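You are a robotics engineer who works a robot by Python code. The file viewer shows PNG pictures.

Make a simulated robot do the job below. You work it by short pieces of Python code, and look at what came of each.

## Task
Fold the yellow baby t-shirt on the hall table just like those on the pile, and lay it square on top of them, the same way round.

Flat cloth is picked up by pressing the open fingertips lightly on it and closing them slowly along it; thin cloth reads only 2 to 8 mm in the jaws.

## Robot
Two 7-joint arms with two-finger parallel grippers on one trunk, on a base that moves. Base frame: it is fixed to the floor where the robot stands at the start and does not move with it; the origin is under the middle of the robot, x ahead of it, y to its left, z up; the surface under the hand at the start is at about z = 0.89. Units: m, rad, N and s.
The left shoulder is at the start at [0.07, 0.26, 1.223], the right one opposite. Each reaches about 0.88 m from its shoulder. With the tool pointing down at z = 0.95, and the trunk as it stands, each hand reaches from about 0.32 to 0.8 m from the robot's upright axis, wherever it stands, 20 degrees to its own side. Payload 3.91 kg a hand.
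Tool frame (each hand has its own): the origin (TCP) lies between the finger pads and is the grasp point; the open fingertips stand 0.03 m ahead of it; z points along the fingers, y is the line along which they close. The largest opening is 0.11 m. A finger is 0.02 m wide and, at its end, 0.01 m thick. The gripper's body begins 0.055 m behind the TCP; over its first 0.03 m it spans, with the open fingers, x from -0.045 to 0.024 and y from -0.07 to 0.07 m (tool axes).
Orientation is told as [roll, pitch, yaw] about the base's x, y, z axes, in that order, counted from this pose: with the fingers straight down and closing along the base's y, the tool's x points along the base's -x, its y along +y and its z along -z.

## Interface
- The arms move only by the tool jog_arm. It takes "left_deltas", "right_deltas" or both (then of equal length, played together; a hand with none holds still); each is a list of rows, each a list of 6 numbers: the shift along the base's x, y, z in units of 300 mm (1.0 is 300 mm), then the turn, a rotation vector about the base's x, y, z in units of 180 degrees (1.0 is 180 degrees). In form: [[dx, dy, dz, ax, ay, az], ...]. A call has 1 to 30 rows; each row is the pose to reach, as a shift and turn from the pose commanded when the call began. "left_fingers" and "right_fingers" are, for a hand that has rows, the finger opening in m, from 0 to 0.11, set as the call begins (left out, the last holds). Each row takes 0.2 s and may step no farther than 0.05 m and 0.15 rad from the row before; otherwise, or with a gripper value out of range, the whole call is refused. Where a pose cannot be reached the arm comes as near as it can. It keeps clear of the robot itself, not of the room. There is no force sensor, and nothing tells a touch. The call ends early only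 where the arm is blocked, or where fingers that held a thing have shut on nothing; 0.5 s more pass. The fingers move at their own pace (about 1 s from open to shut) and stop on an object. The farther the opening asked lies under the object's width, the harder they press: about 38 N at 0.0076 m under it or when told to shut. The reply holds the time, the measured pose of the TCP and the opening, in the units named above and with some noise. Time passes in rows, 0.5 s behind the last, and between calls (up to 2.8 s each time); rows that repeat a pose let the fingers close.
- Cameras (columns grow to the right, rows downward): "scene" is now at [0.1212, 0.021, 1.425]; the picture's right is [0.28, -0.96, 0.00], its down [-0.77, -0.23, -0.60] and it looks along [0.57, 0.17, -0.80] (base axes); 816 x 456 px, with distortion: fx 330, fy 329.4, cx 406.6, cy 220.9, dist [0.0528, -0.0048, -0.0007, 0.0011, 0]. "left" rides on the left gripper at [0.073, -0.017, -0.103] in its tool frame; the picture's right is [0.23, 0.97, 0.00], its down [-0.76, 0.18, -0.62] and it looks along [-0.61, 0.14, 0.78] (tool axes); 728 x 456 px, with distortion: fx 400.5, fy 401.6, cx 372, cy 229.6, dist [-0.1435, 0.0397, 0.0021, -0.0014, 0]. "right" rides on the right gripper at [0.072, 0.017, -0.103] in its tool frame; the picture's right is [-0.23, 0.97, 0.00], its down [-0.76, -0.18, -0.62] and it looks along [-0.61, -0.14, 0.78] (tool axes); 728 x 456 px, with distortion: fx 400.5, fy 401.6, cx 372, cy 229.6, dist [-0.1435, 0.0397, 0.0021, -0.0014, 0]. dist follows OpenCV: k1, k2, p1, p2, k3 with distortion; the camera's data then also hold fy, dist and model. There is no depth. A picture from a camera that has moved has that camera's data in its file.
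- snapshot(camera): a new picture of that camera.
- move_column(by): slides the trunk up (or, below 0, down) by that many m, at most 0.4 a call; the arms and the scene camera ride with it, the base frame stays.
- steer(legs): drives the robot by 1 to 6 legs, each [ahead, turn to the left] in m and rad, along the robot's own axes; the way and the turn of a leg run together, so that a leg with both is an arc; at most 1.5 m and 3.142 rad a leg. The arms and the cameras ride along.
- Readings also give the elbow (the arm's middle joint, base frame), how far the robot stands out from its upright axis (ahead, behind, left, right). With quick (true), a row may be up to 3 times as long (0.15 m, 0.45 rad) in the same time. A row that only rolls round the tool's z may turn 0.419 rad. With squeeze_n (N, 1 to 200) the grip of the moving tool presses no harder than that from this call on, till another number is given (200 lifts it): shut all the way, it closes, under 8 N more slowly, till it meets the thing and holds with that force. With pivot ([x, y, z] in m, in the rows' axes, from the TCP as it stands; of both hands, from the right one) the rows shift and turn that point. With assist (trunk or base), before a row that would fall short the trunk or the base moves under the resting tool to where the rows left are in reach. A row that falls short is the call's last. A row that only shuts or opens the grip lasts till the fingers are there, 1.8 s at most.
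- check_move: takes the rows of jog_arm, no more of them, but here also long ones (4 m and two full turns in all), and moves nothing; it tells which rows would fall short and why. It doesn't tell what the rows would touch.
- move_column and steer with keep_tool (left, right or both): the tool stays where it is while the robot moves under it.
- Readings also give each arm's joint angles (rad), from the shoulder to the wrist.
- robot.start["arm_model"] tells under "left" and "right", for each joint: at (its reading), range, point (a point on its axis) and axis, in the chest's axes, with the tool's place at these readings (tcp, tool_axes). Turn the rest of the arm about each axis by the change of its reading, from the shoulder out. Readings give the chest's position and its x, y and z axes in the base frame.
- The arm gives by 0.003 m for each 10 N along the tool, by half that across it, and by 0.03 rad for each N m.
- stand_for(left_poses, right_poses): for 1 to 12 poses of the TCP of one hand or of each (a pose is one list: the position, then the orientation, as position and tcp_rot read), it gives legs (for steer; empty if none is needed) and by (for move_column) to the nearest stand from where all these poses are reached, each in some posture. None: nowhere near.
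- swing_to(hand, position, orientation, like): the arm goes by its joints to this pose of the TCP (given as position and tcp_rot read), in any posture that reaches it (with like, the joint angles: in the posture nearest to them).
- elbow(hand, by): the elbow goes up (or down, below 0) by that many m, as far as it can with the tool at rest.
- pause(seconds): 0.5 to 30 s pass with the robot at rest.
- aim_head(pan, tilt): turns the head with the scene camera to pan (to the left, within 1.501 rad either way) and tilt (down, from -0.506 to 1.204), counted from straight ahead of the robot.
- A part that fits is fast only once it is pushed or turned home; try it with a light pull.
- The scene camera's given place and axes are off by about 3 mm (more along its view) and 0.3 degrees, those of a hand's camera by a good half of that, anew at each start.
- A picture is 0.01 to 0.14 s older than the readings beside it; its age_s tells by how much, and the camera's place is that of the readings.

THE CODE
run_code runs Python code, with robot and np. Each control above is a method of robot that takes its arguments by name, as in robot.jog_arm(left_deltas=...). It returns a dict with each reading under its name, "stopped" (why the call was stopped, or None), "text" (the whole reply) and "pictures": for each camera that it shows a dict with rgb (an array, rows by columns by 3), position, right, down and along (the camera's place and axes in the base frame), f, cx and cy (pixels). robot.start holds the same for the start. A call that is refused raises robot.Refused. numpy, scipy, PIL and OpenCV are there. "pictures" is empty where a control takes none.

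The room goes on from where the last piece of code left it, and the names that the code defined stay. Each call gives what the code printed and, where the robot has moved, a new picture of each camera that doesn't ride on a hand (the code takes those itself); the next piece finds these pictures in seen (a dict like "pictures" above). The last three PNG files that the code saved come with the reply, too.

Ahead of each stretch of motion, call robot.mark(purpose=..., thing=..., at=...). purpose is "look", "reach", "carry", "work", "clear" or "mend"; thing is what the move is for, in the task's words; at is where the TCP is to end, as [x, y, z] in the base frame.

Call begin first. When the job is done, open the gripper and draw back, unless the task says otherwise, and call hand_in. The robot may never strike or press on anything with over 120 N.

Request:
begin()

```text
The code runs in /workdir/runs/start0.
clock: 0.0
left_position: [0.4441, 0.3961, 1.2324]
left_tcp_rot: [0.0, 0.0, 0.0]
left_width: 0.11
left_joint angles: [-0.387, 2.452, 0.625, 1.855, -1.34, 0.771, 2.403]
left_elbow: [0.208, 0.487, 1.495]
right_position: [0.3833, -0.0516, 1.2262]
right_tcp_rot: [0.0, 0.0, 0.0]
right_width: 0.11
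right_joint angles: [2.73, 0.091, -2.154, 2.005, -0.63, 0.871, -2.714]
right_elbow: [0.237, -0.2689, 1.563]
trunk travel left (down, up): [-0.733, 0.207]
robot x, y, heading: [0.0035, 0.0007, 0.001]
stands out: [0.5, 0.28, 0.57, 0.35]
chest position: [0.0002, 0.0002, 1.2227]
chest axes: [[1.0, 0.0, -0.0002], [0.0, 1.0, -0.0001], [0.0002, 0.0001, 1.0]]
head pan, tilt: [0.284, 0.929]
at 0 s; pictures: scene
```

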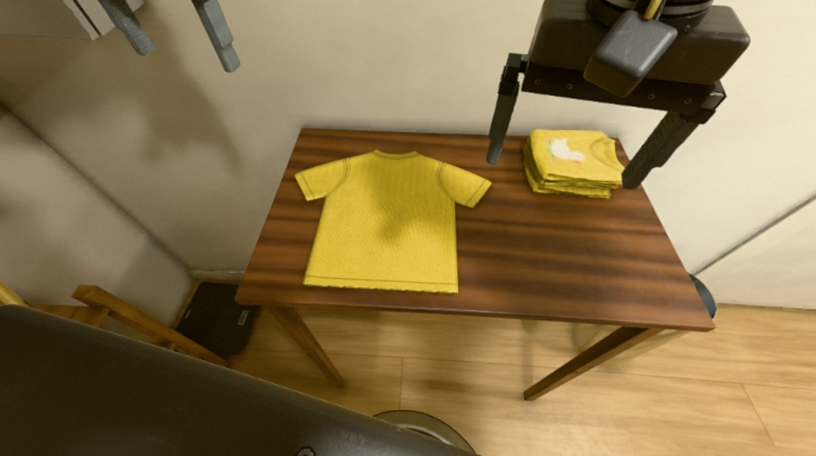

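```python
import cv2, json
from PIL import Image
print(robot.start.keys())
for k,v in robot.start.items():
    if k not in('pictures',): print(k, v)
print({c:{k:v for k,v in p.items() if k!='rgb'} for c,p in robot.start['pictures'].items()})
S={}
for c in ['scene','left','right']:
    r=robot.snapshot(camera=c)
    S[c]=r['pictures'][c]
    print(c,{k:v for k,v in S[c].items() if k!='rgb'})
Image.fromarray(S['left']['rgb']).save('l.png');Image.fromarray(S['right']['rgb']).save('r.png')
Image.fromarray(S['scene']['rgb'][110:220,500:660]).resize((1280,880),Image.BICUBIC).save('s.png')
```

```text
dict_keys(['stopped', 'text', 'clock', 'left_position', 'left_tcp_rot', 'left_width', 'left_joint angles', 'left_elbow', 'right_position', 'right_tcp_rot', 'right_width', 'right_joint angles', 'right_elbow', 'trunk travel left (down, up)', 'robot x, y, heading', 'stands out', 'chest position', 'chest axes', 'head pan, tilt', 'pictures', 'arm_model'])
stopped None
text clock: 0.0
left_position: [0.4441, 0.3961, 1.2324]
left_tcp_rot: [0.0, 0.0, 0.0]
left_width: 0.11
left_joint angles: [-0.387, 2.452, 0.625, 1.855, -1.34, 0.771, 2.403]
left_elbow: [0.208, 0.487, 1.495]
right_position: [0.3833, -0.0516, 1.2262]
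right_tcp_rot: [0.0, 0.0, 0.0]
right_width: 0.11
right_joint angles: [2.73, 0.091, -2.154, 2.005, -0.63, 0.871, -2.714]
right_elbow: [0.237, -0.2689, 1.563]
trunk travel left (down, up): [-0.733, 0.207]
robot x, y, heading: [0.0035, 0.0007, 0.001]
stands out: [0.5, 0.28, 0.57, 0.35]
chest position: [0.0002, 0.0002, 1.2227]
chest axes: [[1.0, 0.0, -0.0002], [0.0, 1.0, -0.0001], [0.0002, 0.0001, 1.0]]
head pan, tilt: [0.284, 0.929]
clock 0.0
left_position [0.4441, 0.3961, 1.2324]
left_tcp_rot [0.0, 0.0, 0.0]
left_width 0.11
left_joint angles [-0.387, 2.452, 0.625, 1.855, -1.34, 0.771, 2.403]
left_elbow [0.208, 0.487, 1.495]
right_position [0.3833, -0.0516, 1.2262]
right_tcp_rot [0.0, 0.0, 0.0]
right_width 0.11
right_joint angles [2.73, 0.091, -2.154, 2.005, -0.63, 0.871, -2.714]
right_elbow [0.237, -0.2689, 1.563]
trunk travel left (down, up) [-0.733, 0.207]
robot x, y, heading [0.0035, 0.0007, 0.001]
stands out [0.5, 0.28, 0.57, 0.35]
chest position [0.0002, 0.0002, 1.2227]
chest axes [[1.0, 0.0, -0.0002], [0.0, 1.0, -0.0001], [0.0002, 0.0001, 1.0]]
head pan, tilt [0.284, 0.929]
arm_model {'left': {'at': [-0.38676, 2.45289, 0.62518, 1.85546, -1.33971, 0.77091, 2.40314], 'range': [[-1.15192, 2.96706], [-0.40143, 2.56563], [-2.56563, 2.56563], [0.03491, 2.51327], [-1.46608, 1.46608], [-2.00713, 2.00713], [-3.00197, 3.00197]], 'point': [[0.0698, 0.1876, 0.0001], [0.0698, 0.26, 0.0001], [0.1029, 0.3321, 0.0813], [0.2076, 0.4864, 0.272], [0.4036, 0.3593, 0.2556], [0.4435, 0.3957, 0.2], [0.4436, 0.3957, 0.145]], 'axis': [[0.0, -1.0, -0.0001], [0.9262, 0.0001, -0.377], [-0.2911, -0.6354, -0.7152], [0.3477, 0.6262, -0.6978], [-0.5297, -0.4829, -0.6973], [-0.6734, 0.7393, -0.0005], [-0.0009, -0.0002, 1.0]], 'slides': [False, False, False, False, False, False, False], 'tcp': [0.4437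, 0.3957, 0.01], 'tool_axes': [[-1.0, -0.0003, -0.0009], [-0.0003, 1.0, 0.0002], [0.0009, 0.0002, -1.0]]}, 'right': {'at': [2.72969, 0.09128, -2.15339, 2.00503, -0.62989, 0.87005, -2.71311], 'range': [[-1.15192, 2.96706], [-0.40143, 2.56563], [-2.56563, 2.56563], [0.03491, 2.51327], [-1.46608, 1.46608], [-2.00713, 2.00713], [-3.00197, 3.00197]], 'point': [[0.0698, -0.188, 0.0001], [0.0698, -0.2603, 0.0], [0.115, -0.2707, 0.1037], [0.2372, -0.2691, 0.3407], [0.329, -0.0768, 0.2437], [0.3829, -0.0522, 0.1937], [0.3829, -0.0521, 0.1387]], 'axis': [[0.0, -1.0, -0.0001], [0.9165, 0.0001, -0.4001], [0.3985, -0.0914, 0.9126], [-0.7452, 0.5478, 0.3802], [0.5864, 0.2671, 0.7647], [-0.4152, 0.9097, 0.0008], [0.0001, 0.0009, -1.0]], 'slides': [False, False, False, False, False, False, False], 'tcp': [0.3829, -0.052, 0.0037], 'tool_axes': [[-1.0, 0.0002, -0.0001], [0.0002, 1.0, 0.0009], [0.0001, 0.0009, -1.0]]}}
{'scene': {'position': array([0.1212, 0.021 , 1.425 ]), 'right': array([ 2.815e-01, -9.596e-01,  1.000e-04]), 'down': array([-0.7683, -0.2254, -0.599 ]), 'along': array([ 0.5748,  0.1685, -0.8007]), 'f': 330.0, 'cx': 406.6, 'cy': 220.9, 'fy': 329.4, 'dist': array([ 0.0528, -0.0048, -0.0007,  0.0011,  0.    ]), 'model': 'radial', 'age_s': 0.021}, 'right': {'position': array([ 0.3109, -0.0352,  1.3301]), 'right': array([2.256e-01, 9.742e-01, 8.000e-04]), 'down': array([ 0.7612, -0.1768,  0.6239]), 'along': array([ 0.608 , -0.1401, -0.7815]), 'f': 400.5, 'cx': 372.0, 'cy': 229.6, 'fy': 401.6, 'dist': array([-0.1435,  0.0397,  0.0021, -0.0014,  0.    ]), 'model': 'radial', 'age_s': 0.05}, 'left': {'position': array([0.3728, 0.3794, 1.335 ]), 'right': array([-2.293e-01,  9.734e-01, -6.000e-04]), 'down': array([0.7601, 0.1795, 0.6245]), 'along': array([ 0.608 ,  0.1427, -0.781 ]),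 'f': 400.5, 'cx': 372.0, 'cy': 229.6, 'fy': 401.6, 'dist': array([-0.1435,  0.0397,  0.0021, -0.0014,  0.    ]), 'model': 'radial', 'age_s': 0.04}}
scene {'position': array([0.1212, 0.021 , 1.425 ]), 'right': array([ 2.815e-01, -9.596e-01,  1.000e-04]), 'down': array([-0.7683, -0.2254, -0.599 ]), 'along': array([ 0.5748,  0.1685, -0.8007]), 'f': 330.0, 'cx': 406.6, 'cy': 220.9, 'fy': 329.4, 'dist': array([ 0.0528, -0.0048, -0.0007,  0.0011,  0.    ]), 'model': 'radial', 'age_s': 0.021}
left {'position': array([0.3728, 0.3794, 1.335 ]), 'right': array([-2.293e-01,  9.734e-01, -6.000e-04]), 'down': array([0.7601, 0.1795, 0.6245]), 'along': array([ 0.608 ,  0.1427, -0.781 ]), 'f': 400.5, 'cx': 372.0, 'cy': 229.6, 'fy': 401.6, 'dist': array([-0.1435,  0.0397,  0.0021, -0.0014,  0.    ]), 'model': 'radial', 'age_s': 0.04}
right {'position': array([ 0.3109, -0.0352,  1.3301]), 'right': array([2.256e-01, 9.742e-01, 8.000e-04]), 'down': array([ 0.7612, -0.1768,  0.6239]), 'along': array([ 0.608 , -0.1401, -0.7815]), 'f': 400.5, 'cx': 372.0, 'cy': 229.6, 'fy': 401.6, 'dist': array([-0.1435,  0.0397,  0.0021, -0.0014,  0.    ]), 'model': 'radial', 'age_s': 0.05}
at 0 s; pictures: l.png, r.png, s.png
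```

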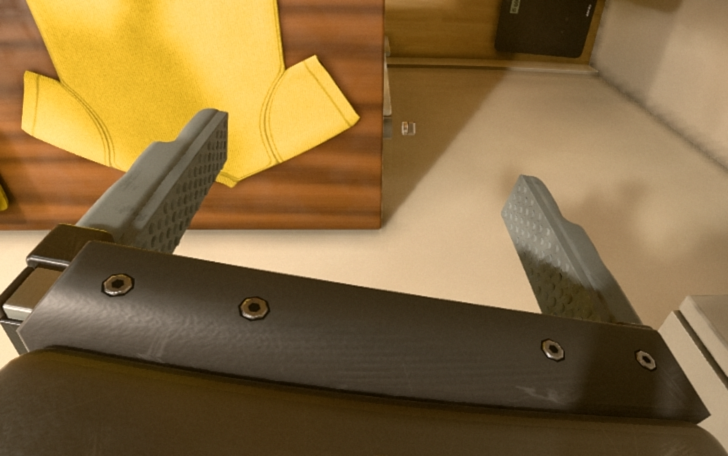

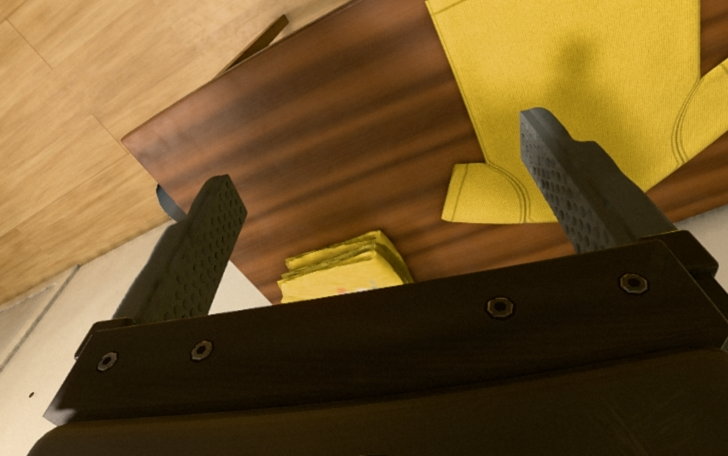

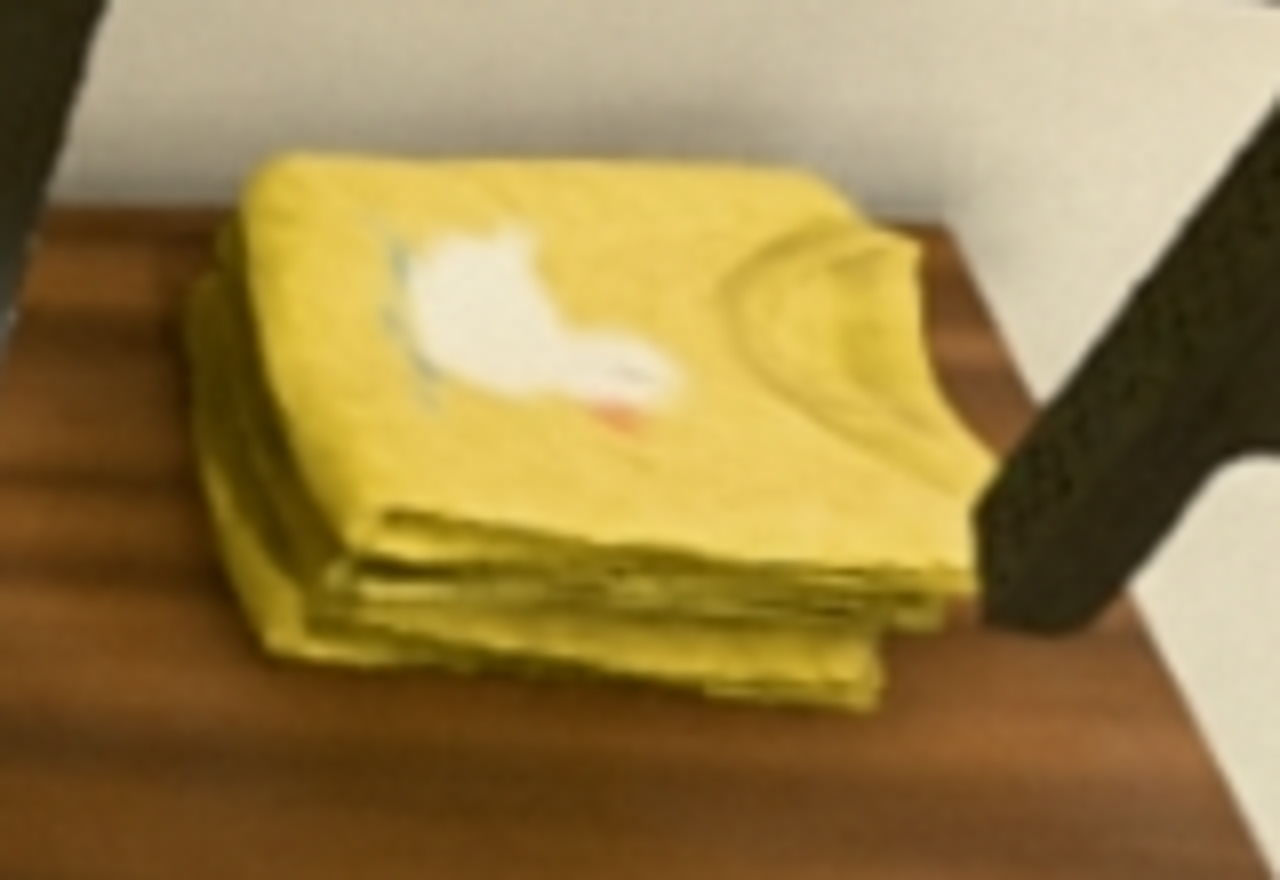

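```python
def KD(p):
    return np.array([[p['f'],0,p['cx']],[0,p.get('fy',p['f']),p['cy']],[0,0,1.]]),np.array(p['dist'],float)
def Rm(p): return np.array([p['right'],p['down'],p['along']],float)
def ray(p,uv):
    K,D=KD(p)
    n=cv2.undistortPointsIter(np.array(uv,float).reshape(-1,1,2),K,D,None,None,(3,100,1e-9)).reshape(-1,2)
    d=np.c_[n,np.ones(len(n))]@Rm(p)
    return d/np.linalg.norm(d,axis=1,keepdims=True)
def onz(p,uv,z):
    d=ray(p,uv);o=np.array(p['position'])
    return o+d*((z-o[2])/d[:,2])[:,None]
def proj(p,X):
    X=np.array(X,float).reshape(-1,3)
    c=(X-np.array(p['position']))@Rm(p).T
    K,D=KD(p)
    x=c[:,0]/c[:,2];y=c[:,1]/c[:,2];r2=x*x+y*y
    k=1+D[0]*r2+D[1]*r2**2+D[4]*r2**3
    xd=x*k+2*D[2]*x*y+D[3]*(r2+2*x*x);yd=y*k+D[2]*(r2+2*y*y)+2*D[3]*x*y
    uv=np.c_[K[0,0]*xd+K[0,2],K[1,1]*yd+K[1,2]]
    uv[(c[:,2]<=0)|(r2>3)]=-1000
    return uv
def tri(obs):
    A=np.zeros((3,3));b=np.zeros(3)
    for p,uv in obs:
        d=ray(p,[uv])[0];M=np.eye(3)-np.outer(d,d);A+=M;b+=M@np.array(p['position'])
    X=np.linalg.solve(A,b)
    return X,[np.round(proj(p,X)[0]-uv,1) for p,uv in obs]
print(tri([(S['scene'],(295,175)),(S['left'],(359,119))]))
print(tri([(S['scene'],(306,200)),(S['left'],(315,55))]))
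print(tri([(S['scene'],(491,182)),(S['left'],(21,128)),(S['right'],(442,220))]))
print(tri([(S['scene'],(473,207)),(S['left'],(25,70)),(S['right'],(455,164))]))
print(tri([(S['scene'],(302,128)),(S['left'],(381,228))]))
print(tri([(S['scene'],(715,326)),(S['right'],(121,140))]))
Image.fromarray(S['scene']['rgb'][120:320,270:520]).resize((1250,1000),Image.BICUBIC).save('s.png')
Image.fromarray(S['right']['rgb'][200:320,250:450]).resize((1200,720),Image.BICUBIC).save('r.png')
```

```text
(array([0.55834297, 0.40833018, 0.89207806]), [array([ 0.5, -0.5]), array([ 0.9, -1.1])])
(array([0.49423959, 0.34730172, 0.89877009]), [array([ 0.8, -0.6]), array([ 1.2, -1.5])])
(array([ 0.65537415, -0.01528224,  0.89488787]), [array([0.3, 0.2]), array([-0., -0.]), array([0.5, 0.2])])
(array([0.57501288, 0.01108053, 0.89315204]), [array([-0.1,  0.5]), array([-0. , -1.1]), array([0.3, 1.8])])
(array([0.71495606, 0.47276641, 0.88832009]), [array([-0. ,  0.1]), array([-0.1,  0.1])])
(array([ 0.44095882, -0.38819717,  0.89208211]), [array([-0.9,  0. ]), array([-0.7,  0.5])])
at 0 s; pictures: s.png, r.png
```

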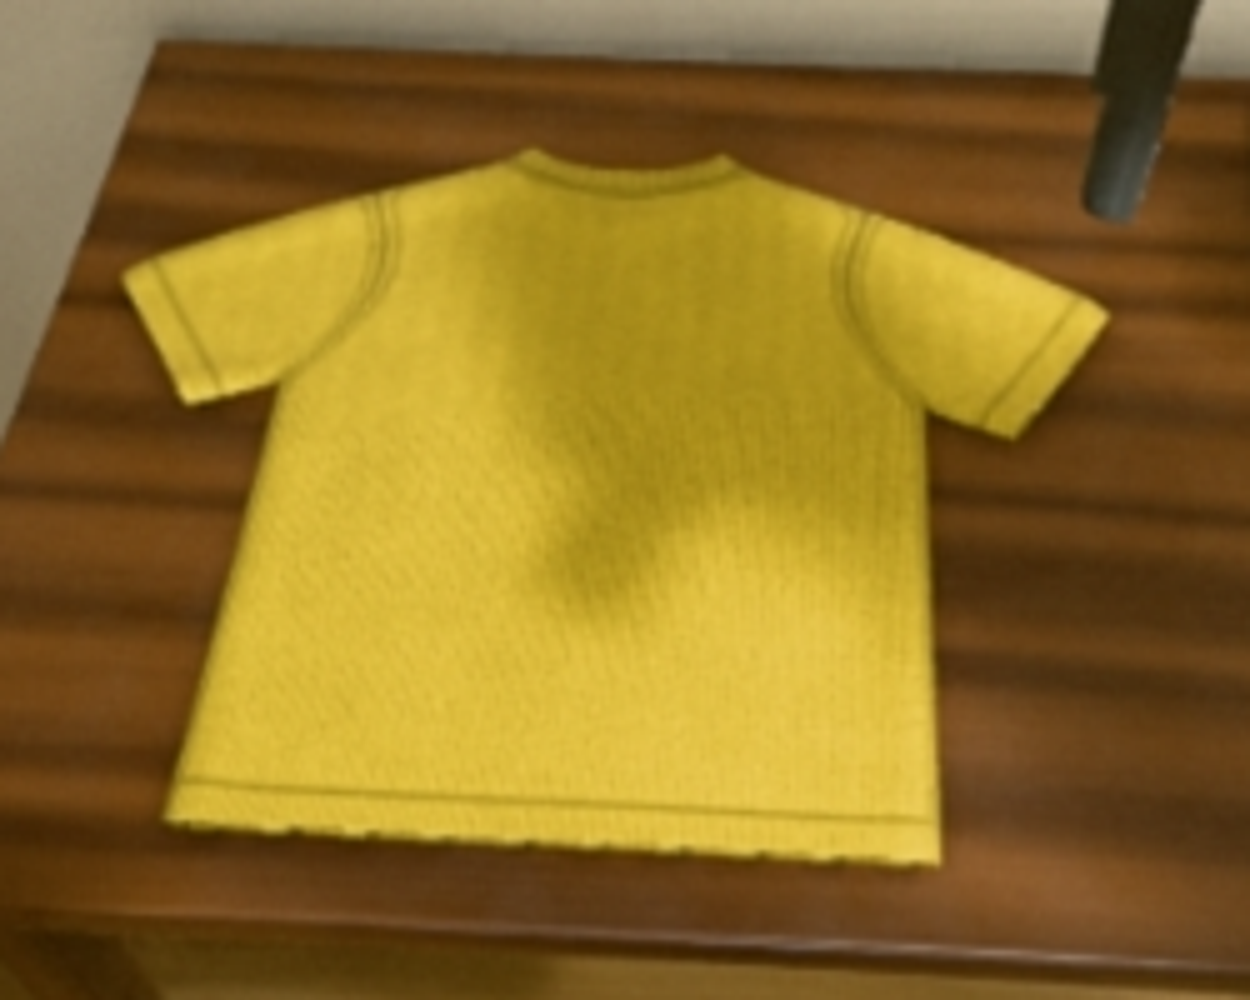

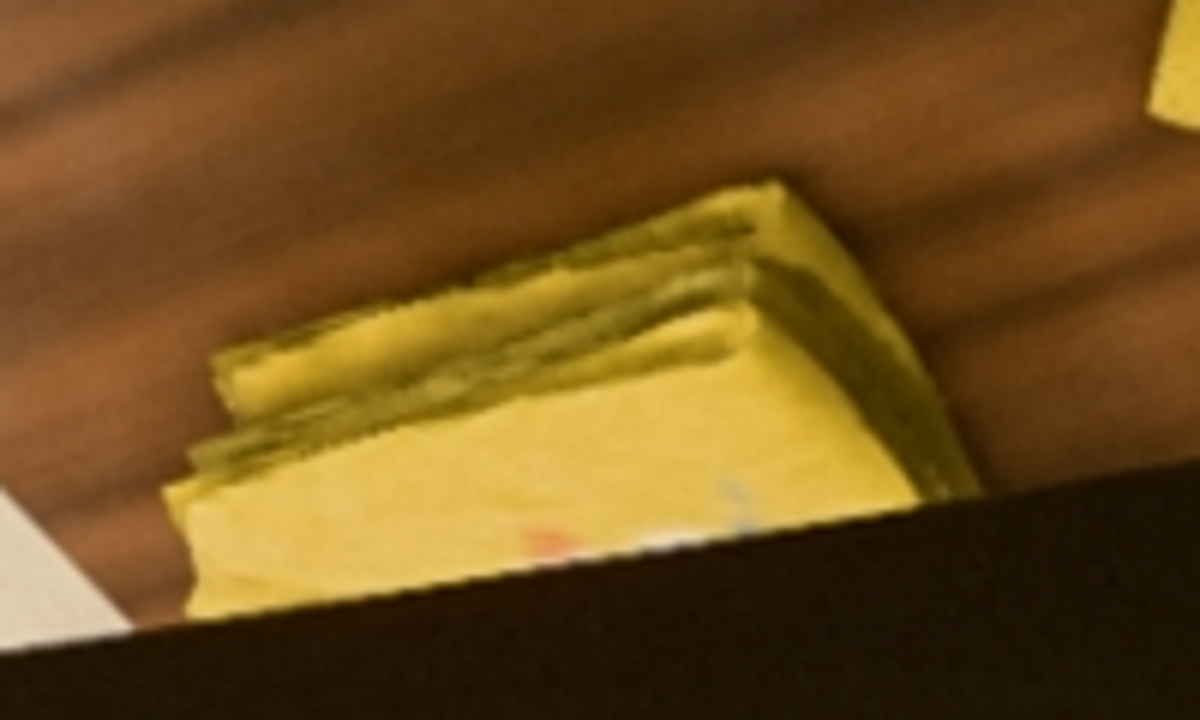

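```python
def top(p,z,xr=(0.25,1.0),yr=(-0.45,0.55),s=1200,grid=0.05,name=None):
    xs=np.arange(xr[1],xr[0],-1/s);ys=np.arange(yr[1],yr[0],-1/s)
    Y,X=np.meshgrid(ys,xs)
    uv=proj(p,np.c_[X.ravel(),Y.ravel(),np.full(X.size,z)]).astype(np.float32)
    im=cv2.remap(p['rgb'],uv[:,0].reshape(X.shape),uv[:,1].reshape(X.shape),cv2.INTER_CUBIC).copy()
    if grid:
        ov=im.copy()
        for x in np.arange(np.ceil(xr[0]/grid)*grid,xr[1],grid):
            r=int(round((xr[1]-x)*s));cv2.line(ov,(0,r),(im.shape[1],r),(0,255,255),1);cv2.putText(im,'%.2f'%x,(2,r-2),0,0.45,(255,255,255),1);cv2.putText(ov,'%.2f'%x,(2,r-2),0,0.45,(255,255,255),1)
        for y in np.arange(np.ceil(yr[0]/grid)*grid,yr[1],grid):
            c=int(round((yr[1]-y)*s));cv2.line(ov,(c,0),(c,im.shape[0]),(0,255,255),1);cv2.putText(im,'%.2f'%y,(c+2,12),0,0.45,(255,255,255),1);cv2.putText(ov,'%.2f'%y,(c+2,12),0,0.45,(255,255,255),1)
        im=cv2.addWeighted(im,0.7,ov,0.3,0)
    if name: Image.fromarray(im).save(name)
    return im
top(S['scene'],0.893,name='t.png');
sc=lambda u,v:(500+(u+.5)/8-.5,110+(v+.5)/8-.5)
rc=lambda u,v:(250+(u+.5)/6-.5,200+(v+.5)/6-.5)
print('beak',tri([(S['scene'],sc(615,415)),(S['right'],rc(548,546))]))
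print('top nearleft',tri([(S['scene'],sc(385,512)),(S['right'],rc(735,352))]))
print('top nearright',tri([(S['scene'],sc(975,590)),(S['right'],rc(165,488))]))
print('bot nearleft',tri([(S['scene'],sc(270,655)),(S['right'],rc(778,183))]))
print('bot nearright',tri([(S['scene'],sc(872,708)),(S['right'],rc(212,357))]))
ss=lambda u,v:(270+(u+.5)/5-.5,120+(v+.5)/5-.5)
pts={'hemL':(165,821),'hemR':(941,864),'pitL':(280,383),'pitR':(927,408),'cufLlo':(187,404),'cufLhi':(123,276),'cufRlo':(1015,438),'cufRhi':(1110,316),'shL':(375,193),'shR':(868,210),'neckL':(533,150),'neckR':(724,155),'neckC':(630,172)}
P={k:onz(S['scene'],[ss(*v)],0.894)[0] for k,v in pts.items()}
for k,v in P.items():print(k,v.round(4))
print('table',onz(S['scene'],[(302,128),(236,299),(715,326),(617,138)],0.89))
```

```text
beak (array([ 0.68652047, -0.16346231,  0.96510105]), [array([0.5, 0.1]), array([ 0.7, -0.1])])
top nearleft (array([ 0.64519134, -0.11246278,  0.95801475]), [array([-0.1, -0.1]), array([-0.2, -0. ])])
top nearright (array([ 0.66203217, -0.24794151,  0.95226965]), [array([ 0.3, -0. ]), array([ 0.3, -0.1])])
bot nearleft (array([ 0.65054493, -0.1034101 ,  0.89738647]), [array([-0.1, -0.1]), array([-0.1, -0. ])])
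bot nearright (array([ 0.66890105, -0.24854725,  0.90175357]), [array([ 0., -0.]), array([-0.,  0.])])
hemL [0.319  0.2686 0.894 ]
hemR [0.3793 0.0047 0.894 ]
pitL [0.5169 0.3162 0.894 ]
pitR [0.5807 0.0498 0.894 ]
cufLlo [0.4951 0.3485 0.894 ]
cufLhi [0.5551 0.4093 0.894 ]
cufRlo [0.5748 0.0117 0.894 ]
cufRhi [ 0.6548 -0.0163  0.894 ]
shL [0.6372 0.3231 0.894 ]
shR [0.691  0.0998 0.894 ]
neckL [0.6864 0.2625 0.894 ]
neckR [0.7087 0.1739 0.894 ]
neckC [0.6848 0.2134 0.894 ]
table [[ 0.7133227   0.47135362  0.89      ]
 [ 0.26426416  0.36503275  0.89      ]
 [ 0.44269461 -0.39110959  0.89      ]
 [ 0.88925753 -0.28429245  0.89      ]]
at 0 s; pictures: t.png
```

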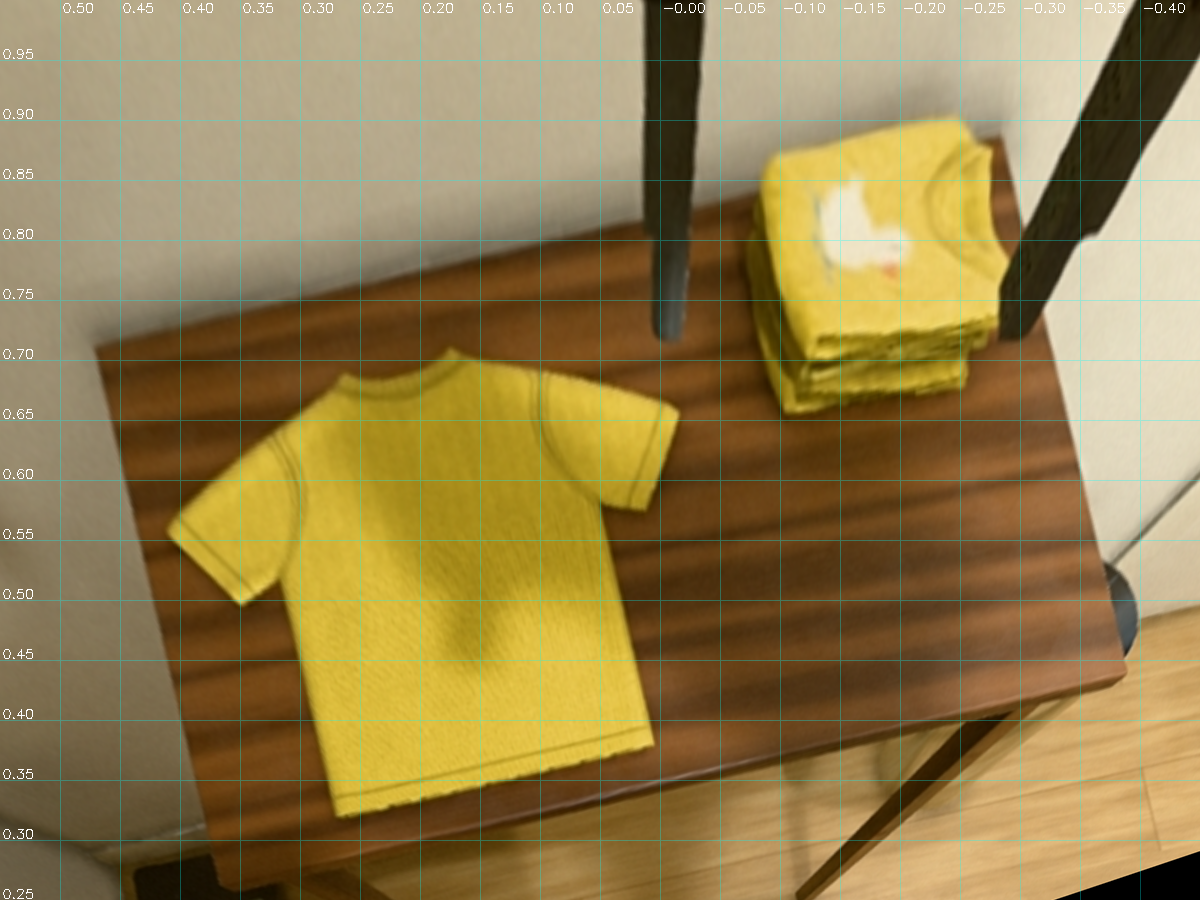

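```python
TH=np.arctan2(*( (P['neckL']+P['neckR']+P['shL']+P['shR'])/4-(P['hemL']+P['hemR'])/2)[[1,0]])
print(TH,np.degrees(TH))
O=(P['hemL']+P['hemR'])/2;O[2]=0
U=np.array([np.cos(TH),np.sin(TH),0]);V=np.array([-np.sin(TH),np.cos(TH),0]);Z=np.array([0,0,1.])
def W(u,v,z): return O+u*U+v*V+z*Z
def T(X):
    X=np.array(X,float)-O
    return np.stack([X@U,X@V,X@Z],-1)
for k,v in P.items():print(k,T(v).round(4))
print('table',T(onz(S['scene'],[(302,128),(236,299),(715,326),(617,138)],0.89)).round(3))
def topT(p,z,ur=(-0.1,0.5),vr=(-0.6,0.3),s=1400,grid=0.05,name=None,marks=()):
    us=np.arange(ur[1],ur[0],-1/s);vs=np.arange(vr[1],vr[0],-1/s)
    Vv,Uu=np.meshgrid(vs,us)
    X=O+Uu.reshape(-1,1)*U+Vv.reshape(-1,1)*V+z*Z
    uv=proj(p,X).astype(np.float32)
    im=cv2.remap(p['rgb'],uv[:,0].reshape(Uu.shape),uv[:,1].reshape(Uu.shape),cv2.INTER_CUBIC).copy()
    if grid:
        ov=im.copy()
        for x in np.arange(np.ceil(ur[0]/grid)*grid,ur[1],grid):
            r=int(round((ur[1]-x)*s));cv2.line(ov,(0,r),(im.shape[1],r),(0,255,255),1)
            for I in(im,ov):cv2.putText(I,'%.2f'%x,(2,r-2),0,0.45,(255,255,255),1)
        for y in np.arange(np.ceil(vr[0]/grid)*grid,vr[1],grid):
            c=int(round((vr[1]-y)*s));cv2.line(ov,(c,0),(c,im.shape[0]),(0,255,255),1)
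            for I in(im,ov):cv2.putText(I,'%.2f'%y,(c+2,12),0,0.45,(255,255,255),1)
        im=cv2.addWeighted(im,0.7,ov,0.3,0)
    for m in marks:
        cv2.circle(im,(int(round((vr[1]-m[1])*s)),int(round((ur[1]-m[0])*s))),4,(255,0,0),-1)
    if name: Image.fromarray(im).save(name)
    return im
topT(S['scene'],0.894,name='t.png');
topT(S['scene'],0.96,ur=(0.15,0.45),vr=(-0.55,-0.25),s=3000,grid=0.02,name='t2.png');
print('robot',T([0,0,0]))
```

```text
0.23141057539286855 13.25884930470531
hemL [0.0009 0.1353 0.894 ]
hemR [-0.0009 -0.1353  0.894 ]
pitL [0.2044 0.1363 0.894 ]
pitR [ 0.2054 -0.1377  0.894 ]
cufLlo [0.1906 0.1727 0.894 ]
cufLhi [0.263  0.2182 0.894 ]
cufRlo [ 0.191  -0.1734  0.894 ]
cufRhi [ 0.2624 -0.219   0.894 ]
shL [0.3232 0.1154 0.894 ]
shR [ 0.3243 -0.1143  0.894 ]
neckL [0.3571 0.0451 0.894 ]
neckR [ 0.3586 -0.0462  0.894 ]
neckC [ 0.3443 -0.0023  0.894 ]
table [[ 0.431  0.242  0.89 ]
 [-0.03   0.242  0.89 ]
 [-0.03  -0.535  0.89 ]
 [ 0.429 -0.534  0.89 ]]
robot [-0.37118187 -0.05295174  0.        ]
at 0 s; pictures: t.png, t2.png
```

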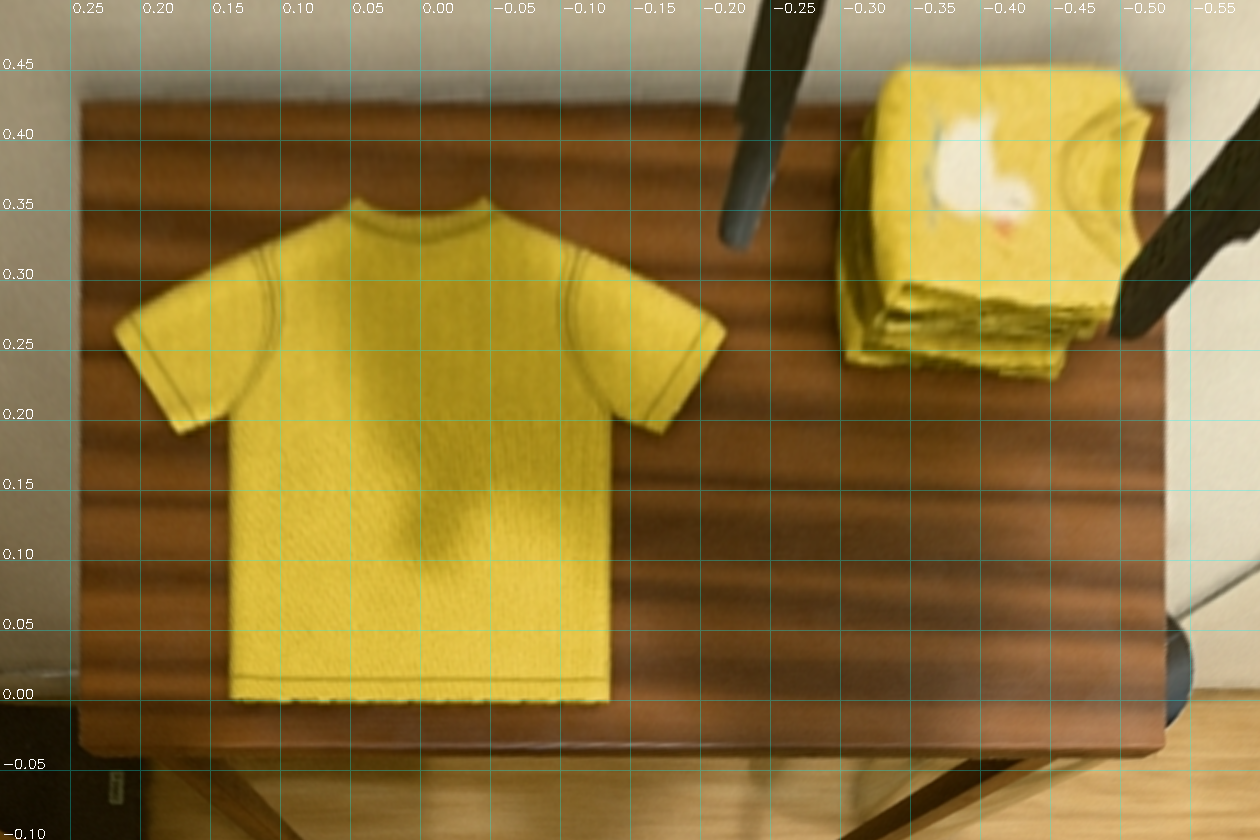

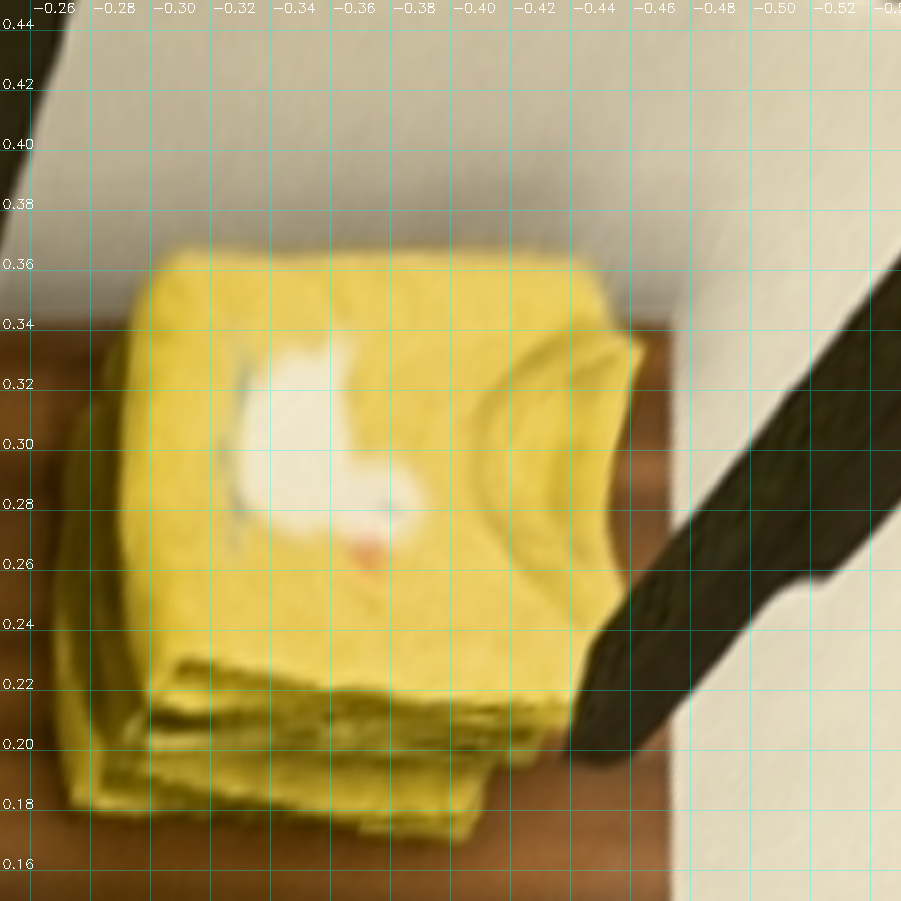

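```python
from scipy.spatial.transform import Rotation as Rot
print('white',[ (T(X).round(3),e) for X,e in [tri([(S['scene'],(92,40)),(S['left'],(688,295))]),tri([(S['scene'],(92,40)),(S['left'],(675,312))]),tri([(S['scene'],(101,36)),(S['left'],(688,295))])]])
print('floor corner',[ (T(X).round(3),e) for X,e in [tri([(S['scene'],(190,271)),(S['left'],(592,68))])]])
Image.fromarray(S['scene']['rgb'][0:120,0:260]).resize((1040,480),Image.BICUBIC).save('s.png')
Image.fromarray(S['scene']['rgb'][270:305,295:470]).resize((1400,280),Image.LANCZOS).save('s2.png')
R0=np.diag([-1.,1,-1])
def rpy2R(r): return Rot.from_euler('xyz',r).as_matrix()@R0
def R2rpy(R): return Rot.from_matrix(R@R0.T).as_euler('xyz')
def Rz(a): return Rot.from_rotvec(Z*a).as_matrix()
def Ra(ax,a): return Rot.from_rotvec(np.array(ax)*a).as_matrix()
RT=Rz(TH)@R0
last=robot.start
def cur(h): return np.array(last[h+'_position']),rpy2R(last[h+'_tcp_rot'])
CMD={h:cur(h) for h in('left','right')}
def rows(h,poses,base=None):
    p0,Rr=base or CMD[h]
    return [list((np.array(p)-p0)/0.3)+list(Rot.from_matrix(R@Rr.T).as_rotvec()/np.pi) for p,R in poses]
def tip(u,v,z,R): # TCP pose for fingertip centre
    return (W(u,v,z)-0.03*R[:,2],R)
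def chk(L=None,Rr=None):
    kw={}
    if L: kw['left_deltas']=rows('left',L)
    if Rr: kw['right_deltas']=rows('right',Rr)
    r=robot.check_move(**kw);print(r['text']);return r
# lean: positive about U makes the body lean to -v
lean=lambda a,R=RT: Ra(U,np.radians(a))@R
print(T(O-lean(35)[:,2]))
L=[tip(0.25,0.195,0.99,RT),tip(0.25,0.195,0.89,RT),tip(0.25,0.075,0.99,lean(15)),tip(0.25,-0.04,0.905,lean(35))]
Rr=[tip(0.02,0.12,0.99,RT),tip(0.02,0.12,0.89,RT),tip(0.02,0.075,0.93,lean(15)),tip(0.02,0.04,0.905,lean(35))]
chk(L,Rr);
```

```text
white [(array([0.278, 0.461, 1.159]), [array([1.8, 0.1]), array([ 3.3, -0.6])]), (array([0.31 , 0.483, 1.145]), [array([ 6.5, -0.9]), array([10.9, -4.2])]), (array([0.262, 0.434, 1.174]), [array([-3.6, -0.4]), array([-6.5,  0.8])])]
floor corner [(array([0.408, 0.92 , 0.113]), [array([ 1.2, -0.4]), array([ 1.5, -0.7])])]
[-2.77929451e-17 -5.73576436e-01  8.19152044e-01]
left hand would fall short: row 3, 4 (row 3: joint 1, 2 at its end (1 is at the shoulder); short by 0.129 m and 0.209 rad; the last pose is in reach with the trunk moved by 0.15 m; with assist the robot looks for a place from which the rows are in reach)
right hand would fall short: row 1, 2, 3 (row 1: the arm would meet the robot's body; short by 0.152 m and 0.087 rad; another posture of the arm reaches the last pose; with assist the robot looks for a place from which the rows are in reach)
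at 0 s; pictures: scene, s.png, s2.png
```

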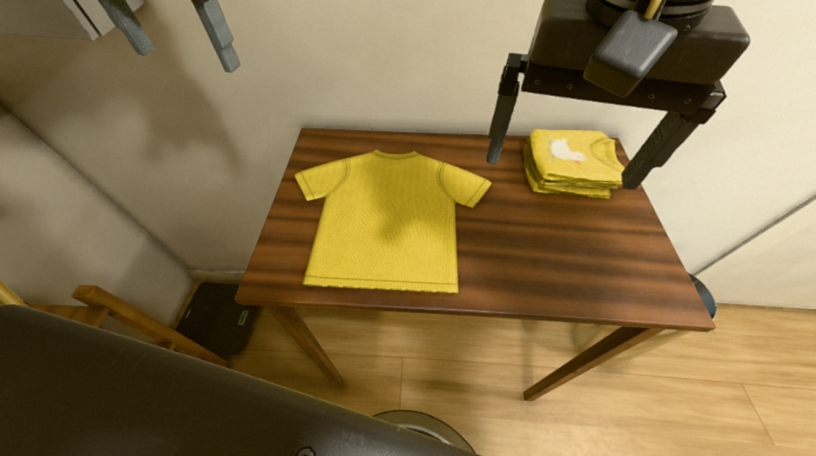

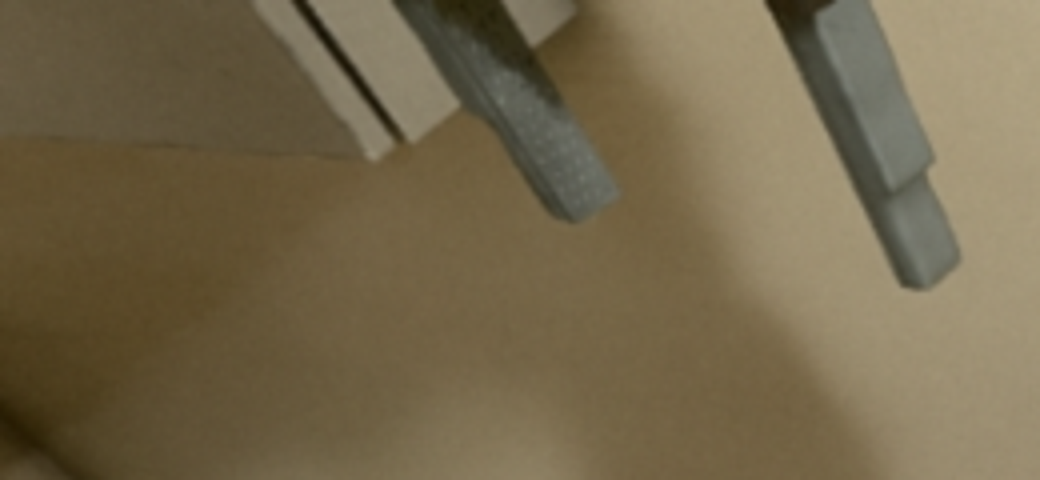

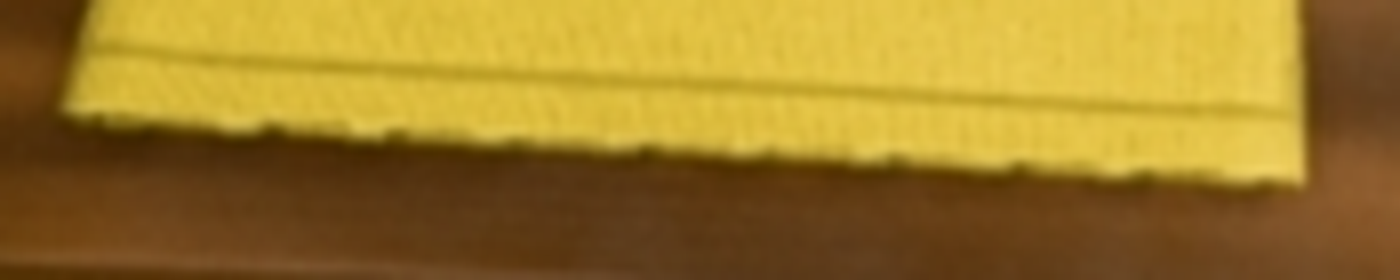

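```python
AM=robot.start['arm_model']
def rod(a,t):
    K=np.array([[0,-a[2],a[1]],[a[2],0,-a[0]],[-a[1],a[0],0]]);return np.eye(3)+np.sin(t)*K+(1-np.cos(t))*K@K
MD={h:dict(at=np.array(m['at']),rng=np.array(m['range']),pt=np.array(m['point']),ax=np.array([np.array(a)/np.linalg.norm(a) for a in m['axis']]),tcp=np.array(m['tcp']),R=Rot.from_matrix(np.array(m['tool_axes']).T).as_matrix()) for h,m in AM.items()}
def fk(h,q):
    m=MD[h];R=np.eye(3);t=np.zeros(3);ps=[];axs=[]
    for i in range(7):
        ps.append(R@m['pt'][i]+t);axs.append(R@m['ax'][i])
        Ri=rod(m['ax'][i],q[i]-m['at'][i]);t=t+R@(m['pt'][i]-Ri@m['pt'][i]);R=R@Ri
    return R@m['tcp']+t,R@m['R'],np.array(ps),np.array(axs)
def rv(R):
    return Rot.from_matrix(R).as_rotvec()
def ik(h,p,R,q0,it=60,cen=0.05):
    m=MD[h];q=np.array(q0,float);lo,hi=m['rng'][:,0]+0.02,m['rng'][:,1]-0.02;mid=(lo+hi)/2;half=(hi-lo)/2
    for k in range(it):
        pp,RR,ps,axs=fk(h,q)
        e=np.r_[p-pp,0.3*rv(R@RR.T)]
        J=np.r_[np.cross(axs,pp-ps).T,0.3*axs.T]
        Ji=J.T@np.linalg.inv(J@J.T+1e-4*np.eye(6))
        dq=Ji@e
        if k<it-8: dq+=(np.eye(7)-Ji@J)@(-cen*((q-mid)/half)**5*4)
        n=np.abs(dq).max()
        if n>0.3:dq*=0.3/n
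        q=np.clip(q+dq,lo,hi)
    pp,RR,ps,axs=fk(h,q)
    return q,np.linalg.norm(np.r_[p-pp,0.3*rv(R@RR.T)]),np.min(np.minimum(q-m['rng'][:,0],m['rng'][:,1]-q)),ps
# gripper size from the scene picture (right hand, plane of the housing's rear face)
pR,RR=cur('right')
for uv in [(543,2),(530,60),(735,8),(750,40),(720,85),(510,55),(725,92),(493,162),(630,188)]:
    d=ray(S['scene'],[uv])[0];o=S['scene']['position']
    for xx in (0.0,0.024):
        t=((pR+RR[:,0]*xx-o)@RR[:,0])/(d@RR[:,0]);print(uv,xx,(RR.T@(o+t*d-pR)).round(3),end='   ')
    print()
def seg(a,b,n=8): return a+(b-a)*np.linspace(0,1,n)[:,None]
def tochest(pose,st):
    u,v,hd,dz=st
    c=W(u,v,1.2227+dz);Rb=Rz(TH+hd)
    return Rb.T@(pose[0]-c),Rb.T@pose[1]
def fold_poses(s,l=35):
    sl=[tip(0.25,s*0.195,0.97,RT),tip(0.25,s*0.195,0.89,RT),tip(0.25,s*0.075,0.99,lean(s*l/2)),tip(0.25,-s*0.03,0.905,lean(s*l)),tip(0.25,-s*0.07,0.95,lean(s*l))]
    he=[tip(0.02,s*0.12,0.97,RT),tip(0.02,s*0.12,0.89,RT),tip(0.02,s*0.075,0.93,lean(s*l/2)),tip(0.02,s*0.04,0.905,lean(s*l)),tip(0.02,0.0,0.95,lean(s*l))]
    return sl,he
for s in(1,-1):
    sl,he=fold_poses(s)
    f=lambda L:[list(p)+list(R2rpy(R)) for p,R in L]
    for a,b,nm in((sl,he,'L sleeve'),(he,sl,'R sleeve')):
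        r=robot.stand_for(left_poses=f(a),right_poses=f(b));print(s,nm,r['text'])
```

```text
(543, 2) 0.0 [ 0.     0.057 -0.107]   (543, 2) 0.024 [ 0.024  0.058 -0.115]   
(530, 60) 0.0 [ 0.     0.054 -0.07 ]   (530, 60) 0.024 [ 0.024  0.056 -0.082]   
(735, 8) 0.0 [ 0.    -0.046 -0.111]   (735, 8) 0.024 [ 0.024 -0.036 -0.119]   
(750, 40) 0.0 [ 0.    -0.065 -0.096]   (750, 40) 0.024 [ 0.024 -0.052 -0.105]   
(720, 85) 0.0 [ 0.    -0.069 -0.068]   (720, 85) 0.024 [ 0.024 -0.056 -0.08 ]   
(510, 55) 0.0 [ 0.     0.069 -0.072]   (510, 55) 0.024 [ 0.024  0.069 -0.083]   
(725, 92) 0.0 [ 0.    -0.075 -0.064]   (725, 92) 0.024 [ 0.024 -0.061 -0.076]   
(493, 162) 0.0 [0.    0.059 0.033]   (493, 162) 0.024 [0.024 0.06  0.012]   
(630, 188) 0.0 [ 0.    -0.067  0.034]   (630, 188) 0.024 [ 0.024 -0.054  0.013]   
1 L sleeve legs: None
by: None
1 R sleeve legs: None
by: None
-1 L sleeve legs: None
by: None
-1 R sleeve legs: None
by: None
at 0 s; pictures: scene
```

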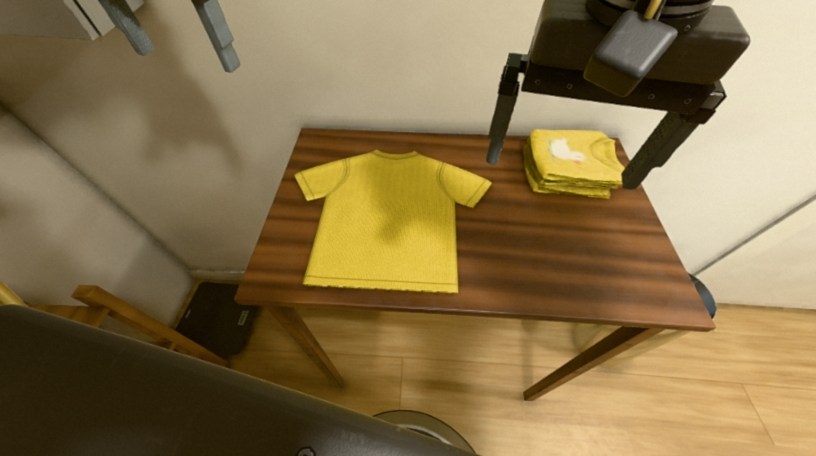

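```python
import time,itertools
Q0={h:np.array(robot.start[h+'_joint angles']) for h in('left','right')}
def ikpath(h,poses,st,q0=None,it=30):
    q=Q0[h] if q0 is None else q0;out=[]
    for i,po in enumerate(poses):
        p,R=tochest(po,st)
        q,e,mg,ps=ik(h,p,R,q,it=it*2 if i==0 else it)
        out.append((q,e,mg,np.vstack([ps[1],ps[3],ps[5],p])))
    return out
def armpts(a): return np.vstack([seg(a[0],a[1]),seg(a[1],a[2]),seg(a[2],a[3])])
def sep(a,b):
    A,B=armpts(a),armpts(b);return np.linalg.norm(A[:,None]-B[None],axis=2).min()
t0=time.time()
st0=(-0.371,-0.053,-TH,0)
for st in [st0,(-0.371,-0.053,0,0),(-0.371,-0.053,-TH,0.15),(-0.371,-0.053,0,0.15),(-0.45,-0.053,0,0.15),(-0.45,-0.053,0,0.0),(-0.45,-0.053,0,-0.1),(-0.42,-0.053,0,0.2)]:
    print(np.round(st,2))
    for s in(1,-1):
        sl,he=fold_poses(s,30)
        for a,b,nm in((sl,he,'L sleeve'),(he,sl,'R sleeve')):
            A=ikpath('left',a,st);B=ikpath('right',b,st)
            print('  ',s,nm,'errL %.3f errR %.3f'%(max(x[1] for x in A),max(x[1] for x in B)),'mgL %.2f mgR %.2f'%(min(x[2] for x in A),min(x[2] for x in B)),'sep',np.round([sep(x[3],y[3]) for x,y in zip(A,B)],2))
print(time.time()-t0)
```

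```text
[-0.37 -0.05 -0.23  0.  ]
   1 L sleeve errL 0.337 errR 0.200 mgL 0.02 mgR 0.02 sep [0.23 0.23 0.23 0.23 0.24]
   1 R sleeve errL 0.239 errR 0.409 mgL 0.02 mgR 0.02 sep [0.23 0.24 0.23 0.24 0.24]
   -1 L sleeve errL 0.365 errR 0.231 mgL 0.02 mgR 0.02 sep [0.24 0.24 0.22 0.23 0.23]
   -1 R sleeve errL 0.277 errR 0.379 mgL 0.02 mgR 0.02 sep [0.22 0.22 0.22 0.23 0.24]
[-0.37 -0.05  0.    0.  ]
   1 L sleeve errL 0.452 errR 0.072 mgL 0.02 mgR 0.02 sep [0.24 0.24 0.23 0.22 0.22]
   1 R sleeve errL 0.270 errR 0.285 mgL 0.02 mgR 0.02 sep [0.24 0.24 0.23 0.24 0.24]
   -1 L sleeve errL 0.487 errR 0.112 mgL 0.02 mgR 0.02 sep [0.22 0.22 0.23 0.22 0.22]
   -1 R sleeve errL 0.333 errR 0.344 mgL 0.02 mgR 0.02 sep [0.24 0.24 0.23 0.23 0.24]
[-0.37 -0.05 -0.23  0.15]
   1 L sleeve errL 0.403 errR 0.268 mgL 0.02 mgR 0.02 sep [0.24 0.24 0.22 0.23 0.23]
   1 R sleeve errL 0.314 errR 0.394 mgL 0.02 mgR 0.02 sep [0.23 0.23 0.22 0.24 0.24]
   -1 L sleeve errL 0.467 errR 0.288 mgL 0.02 mgR 0.02 sep [0.24 0.24 0.21 0.24 0.23]
   -1 R sleeve errL 0.391 errR 0.421 mgL 0.02 mgR 0.02 sep [0.21 0.23 0.22 0.23 0.23]
[-0.37 -0.05  0.    0.15]
   1 L sleeve errL 0.509 errR 0.114 mgL 0.02 mgR 0.02 sep [0.24 0.24 0.23 0.22 0.22]
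   1 R sleeve errL 0.358 errR 0.289 mgL 0.02 mgR 0.02 sep [0.24 0.23 0.23 0.24 0.24]
   -1 L sleeve errL 0.575 errR 0.143 mgL 0.02 mgR 0.02 sep [0.22 0.22 0.23 0.21 0.21]
   -1 R sleeve errL 0.448 errR 0.371 mgL 0.02 mgR 0.02 sep [0.24 0.24 0.23 0.23 0.23]
[-0.45 -0.05  0.    0.15]
   1 L sleeve errL 0.577 errR 0.168 mgL 0.02 mgR 0.02 sep [0.24 0.24 0.23 0.22 0.22]
   1 R sleeve errL 0.374 errR 0.296 mgL 0.02 mgR 0.02 sep [0.22 0.22 0.23 0.24 0.24]
   -1 L sleeve errL 0.620 errR 0.218 mgL 0.02 mgR 0.02 sep [0.22 0.21 0.22 0.22 0.22]
   -1 R sleeve errL 0.456 errR 0.396 mgL 0.02 mgR 0.02 sep [0.24 0.24 0.23 0.22 0.22]
[-0.45 -0.05  0.    0.  ]
   1 L sleeve errL 0.538 errR 0.099 mgL 0.02 mgR 0.02 sep [0.24 0.24 0.23 0.22 0.22]
   1 R sleeve errL 0.276 errR 0.275 mgL 0.02 mgR 0.02 sep [0.23 0.23 0.23 0.24 0.24]
   -1 L sleeve errL 0.545 errR 0.170 mgL 0.02 mgR 0.02 sep [0.22 0.22 0.22 0.22 0.23]
   -1 R sleeve errL 0.344 errR 0.339 mgL 0.02 mgR 0.02 sep [0.24 0.24 0.22 0.22 0.22]
[-0.45 -0.05  0.   -0.1 ]
   1 L sleeve errL 0.544 errR 0.083 mgL 0.02 mgR 0.02 sep [0.24 0.24 0.23 0.22 0.22]
   1 R sleeve errL 0.259 errR 0.238 mgL 0.02 mgR 0.02 sep [0.23 0.23 0.23 0.24 0.24]
   -1 L sleeve errL 0.521 errR 0.155 mgL 0.02 mgR 0.02 sep [0.22 0.22 0.22 0.23 0.23]
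   -1 R sleeve errL 0.294 errR 0.315 mgL 0.02 mgR 0.02 sep [0.23 0.24 0.21 0.23 0.22]
[-0.42 -0.05  0.    0.2 ]
   1 L sleeve errL 0.580 errR 0.180 mgL 0.02 mgR 0.02 sep [0.24 0.24 0.23 0.22 0.22]
   1 R sleeve errL 0.409 errR 0.308 mgL 0.02 mgR 0.02 sep [0.23 0.22 0.23 0.24 0.24]
   -1 L sleeve errL 0.637 errR 0.228 mgL 0.02 mgR 0.02 sep [0.22 0.22 0.22 0.23 0.23]
   -1 R sleeve errL 0.496 errR 0.393 mgL 0.02 mgR 0.02 sep [0.24 0.24 0.23 0.22 0.23]
2.9840946197509766
at 0 s; pictures: none, as the robot has not moved
```

```python
def ik(h,p,R,q0,it=60,cen=0.05):
    m=MD[h];q=np.array(q0,float);lo,hi=m['rng'][:,0]+0.02,m['rng'][:,1]-0.02;mid=(lo+hi)/2;half=(hi-lo)/2
    for k in range(it):
        pp,RR,ps,axs=fk(h,q)
        e=np.r_[p-pp,0.3*rv(R@RR.T)]
        J0=np.r_[np.cross(axs,pp-ps).T,0.3*axs.T]
        free=np.ones(7)
        for _ in range(4):
            J=J0*free
            Ji=J.T@np.linalg.inv(J@J.T+(1e-5+0.05*e@e)*np.eye(6))
            dq=Ji@e
            if k<it-5: dq+=free*((np.eye(7)-Ji@J)@(-cen*((q-mid)/half)**7*8*free))
            bad=((q>=hi-1e-6)&(dq>0))|((q<=lo+1e-6)&(dq<0))
            if not bad.any():break
            free[bad]=0
        n=np.abs(dq).max()
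        if n>0.3:dq*=0.3/n
        q=np.clip(q+dq,lo,hi)
    pp,RR,ps,axs=fk(h,q)
    return q,np.linalg.norm(np.r_[p-pp,0.3*rv(R@RR.T)]),np.min(np.minimum(q-m['rng'][:,0],m['rng'][:,1]-q)),ps
rng=np.random.default_rng(0)
def sols(h,pose,st,n=30):
    p,R=tochest(pose,st);out=[]
    for i in range(n):
        q0=MD[h]['rng'][:,0]+rng.random(7)*np.diff(MD[h]['rng'])[:,0]
        q,e,mg,ps=ik(h,p,R,q0,it=60)
        if e<2e-3 and all(np.abs(q-o[0]).max()>0.4 for o in out): out.append((q,mg,ps[3]))
    return out
st=(-0.371,-0.053,0,0)
sl,he=fold_poses(1,30)
for h in('left','right'):
  for nm,po in(('sl1',sl[1]),('sl3',sl[3]),('he1',he[1]),('he3',he[3])):
    print(h,nm,tochest(po,st)[0].round(2))
    for q,mg,el in sols(h,po,st): print('   ',q.round(2),round(mg,2),el.round(2))
```

```text
left sl1 [ 0.62  0.25 -0.3 ]
    [ 1.79 -0.38  2.24  1.3   1.05  0.35 -2.51] 0.02 [0.43 0.14 0.06]
    [ 1.68  0.38 -1.98  1.23 -1.25  0.21  2.44] 0.21 [0.43 0.38 0.03]
left sl3 [ 0.62  0.01 -0.29]
left he1 [ 0.39  0.17 -0.3 ]
    [ 1.78  0.4  -2.04  2.27 -1.15 -0.09 -2.91] 0.09 [0.42 0.38 0.06]
left he3 [ 0.39  0.08 -0.29]
    [ 1.91 -0.31 -2.21  1.88 -1.25  0.37 -2.71] 0.09 [0.41 0.12 0.1 ]
right sl1 [ 0.62  0.25 -0.3 ]
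right sl3 [ 0.62  0.01 -0.29]
    [ 1.42  0.14 -1.45  1.06 -1.17  0.15  2.47] 0.29 [ 0.44 -0.28 -0.05]
right he1 [ 0.39  0.17 -0.3 ]
right he3 [ 0.39  0.08 -0.29]
    [ 1.73  0.06 -2.02  2.01 -0.6  -0.19 -2.87] 0.13 [ 0.45 -0.26  0.05]
at 0 s; pictures: none, as the robot has not moved
```

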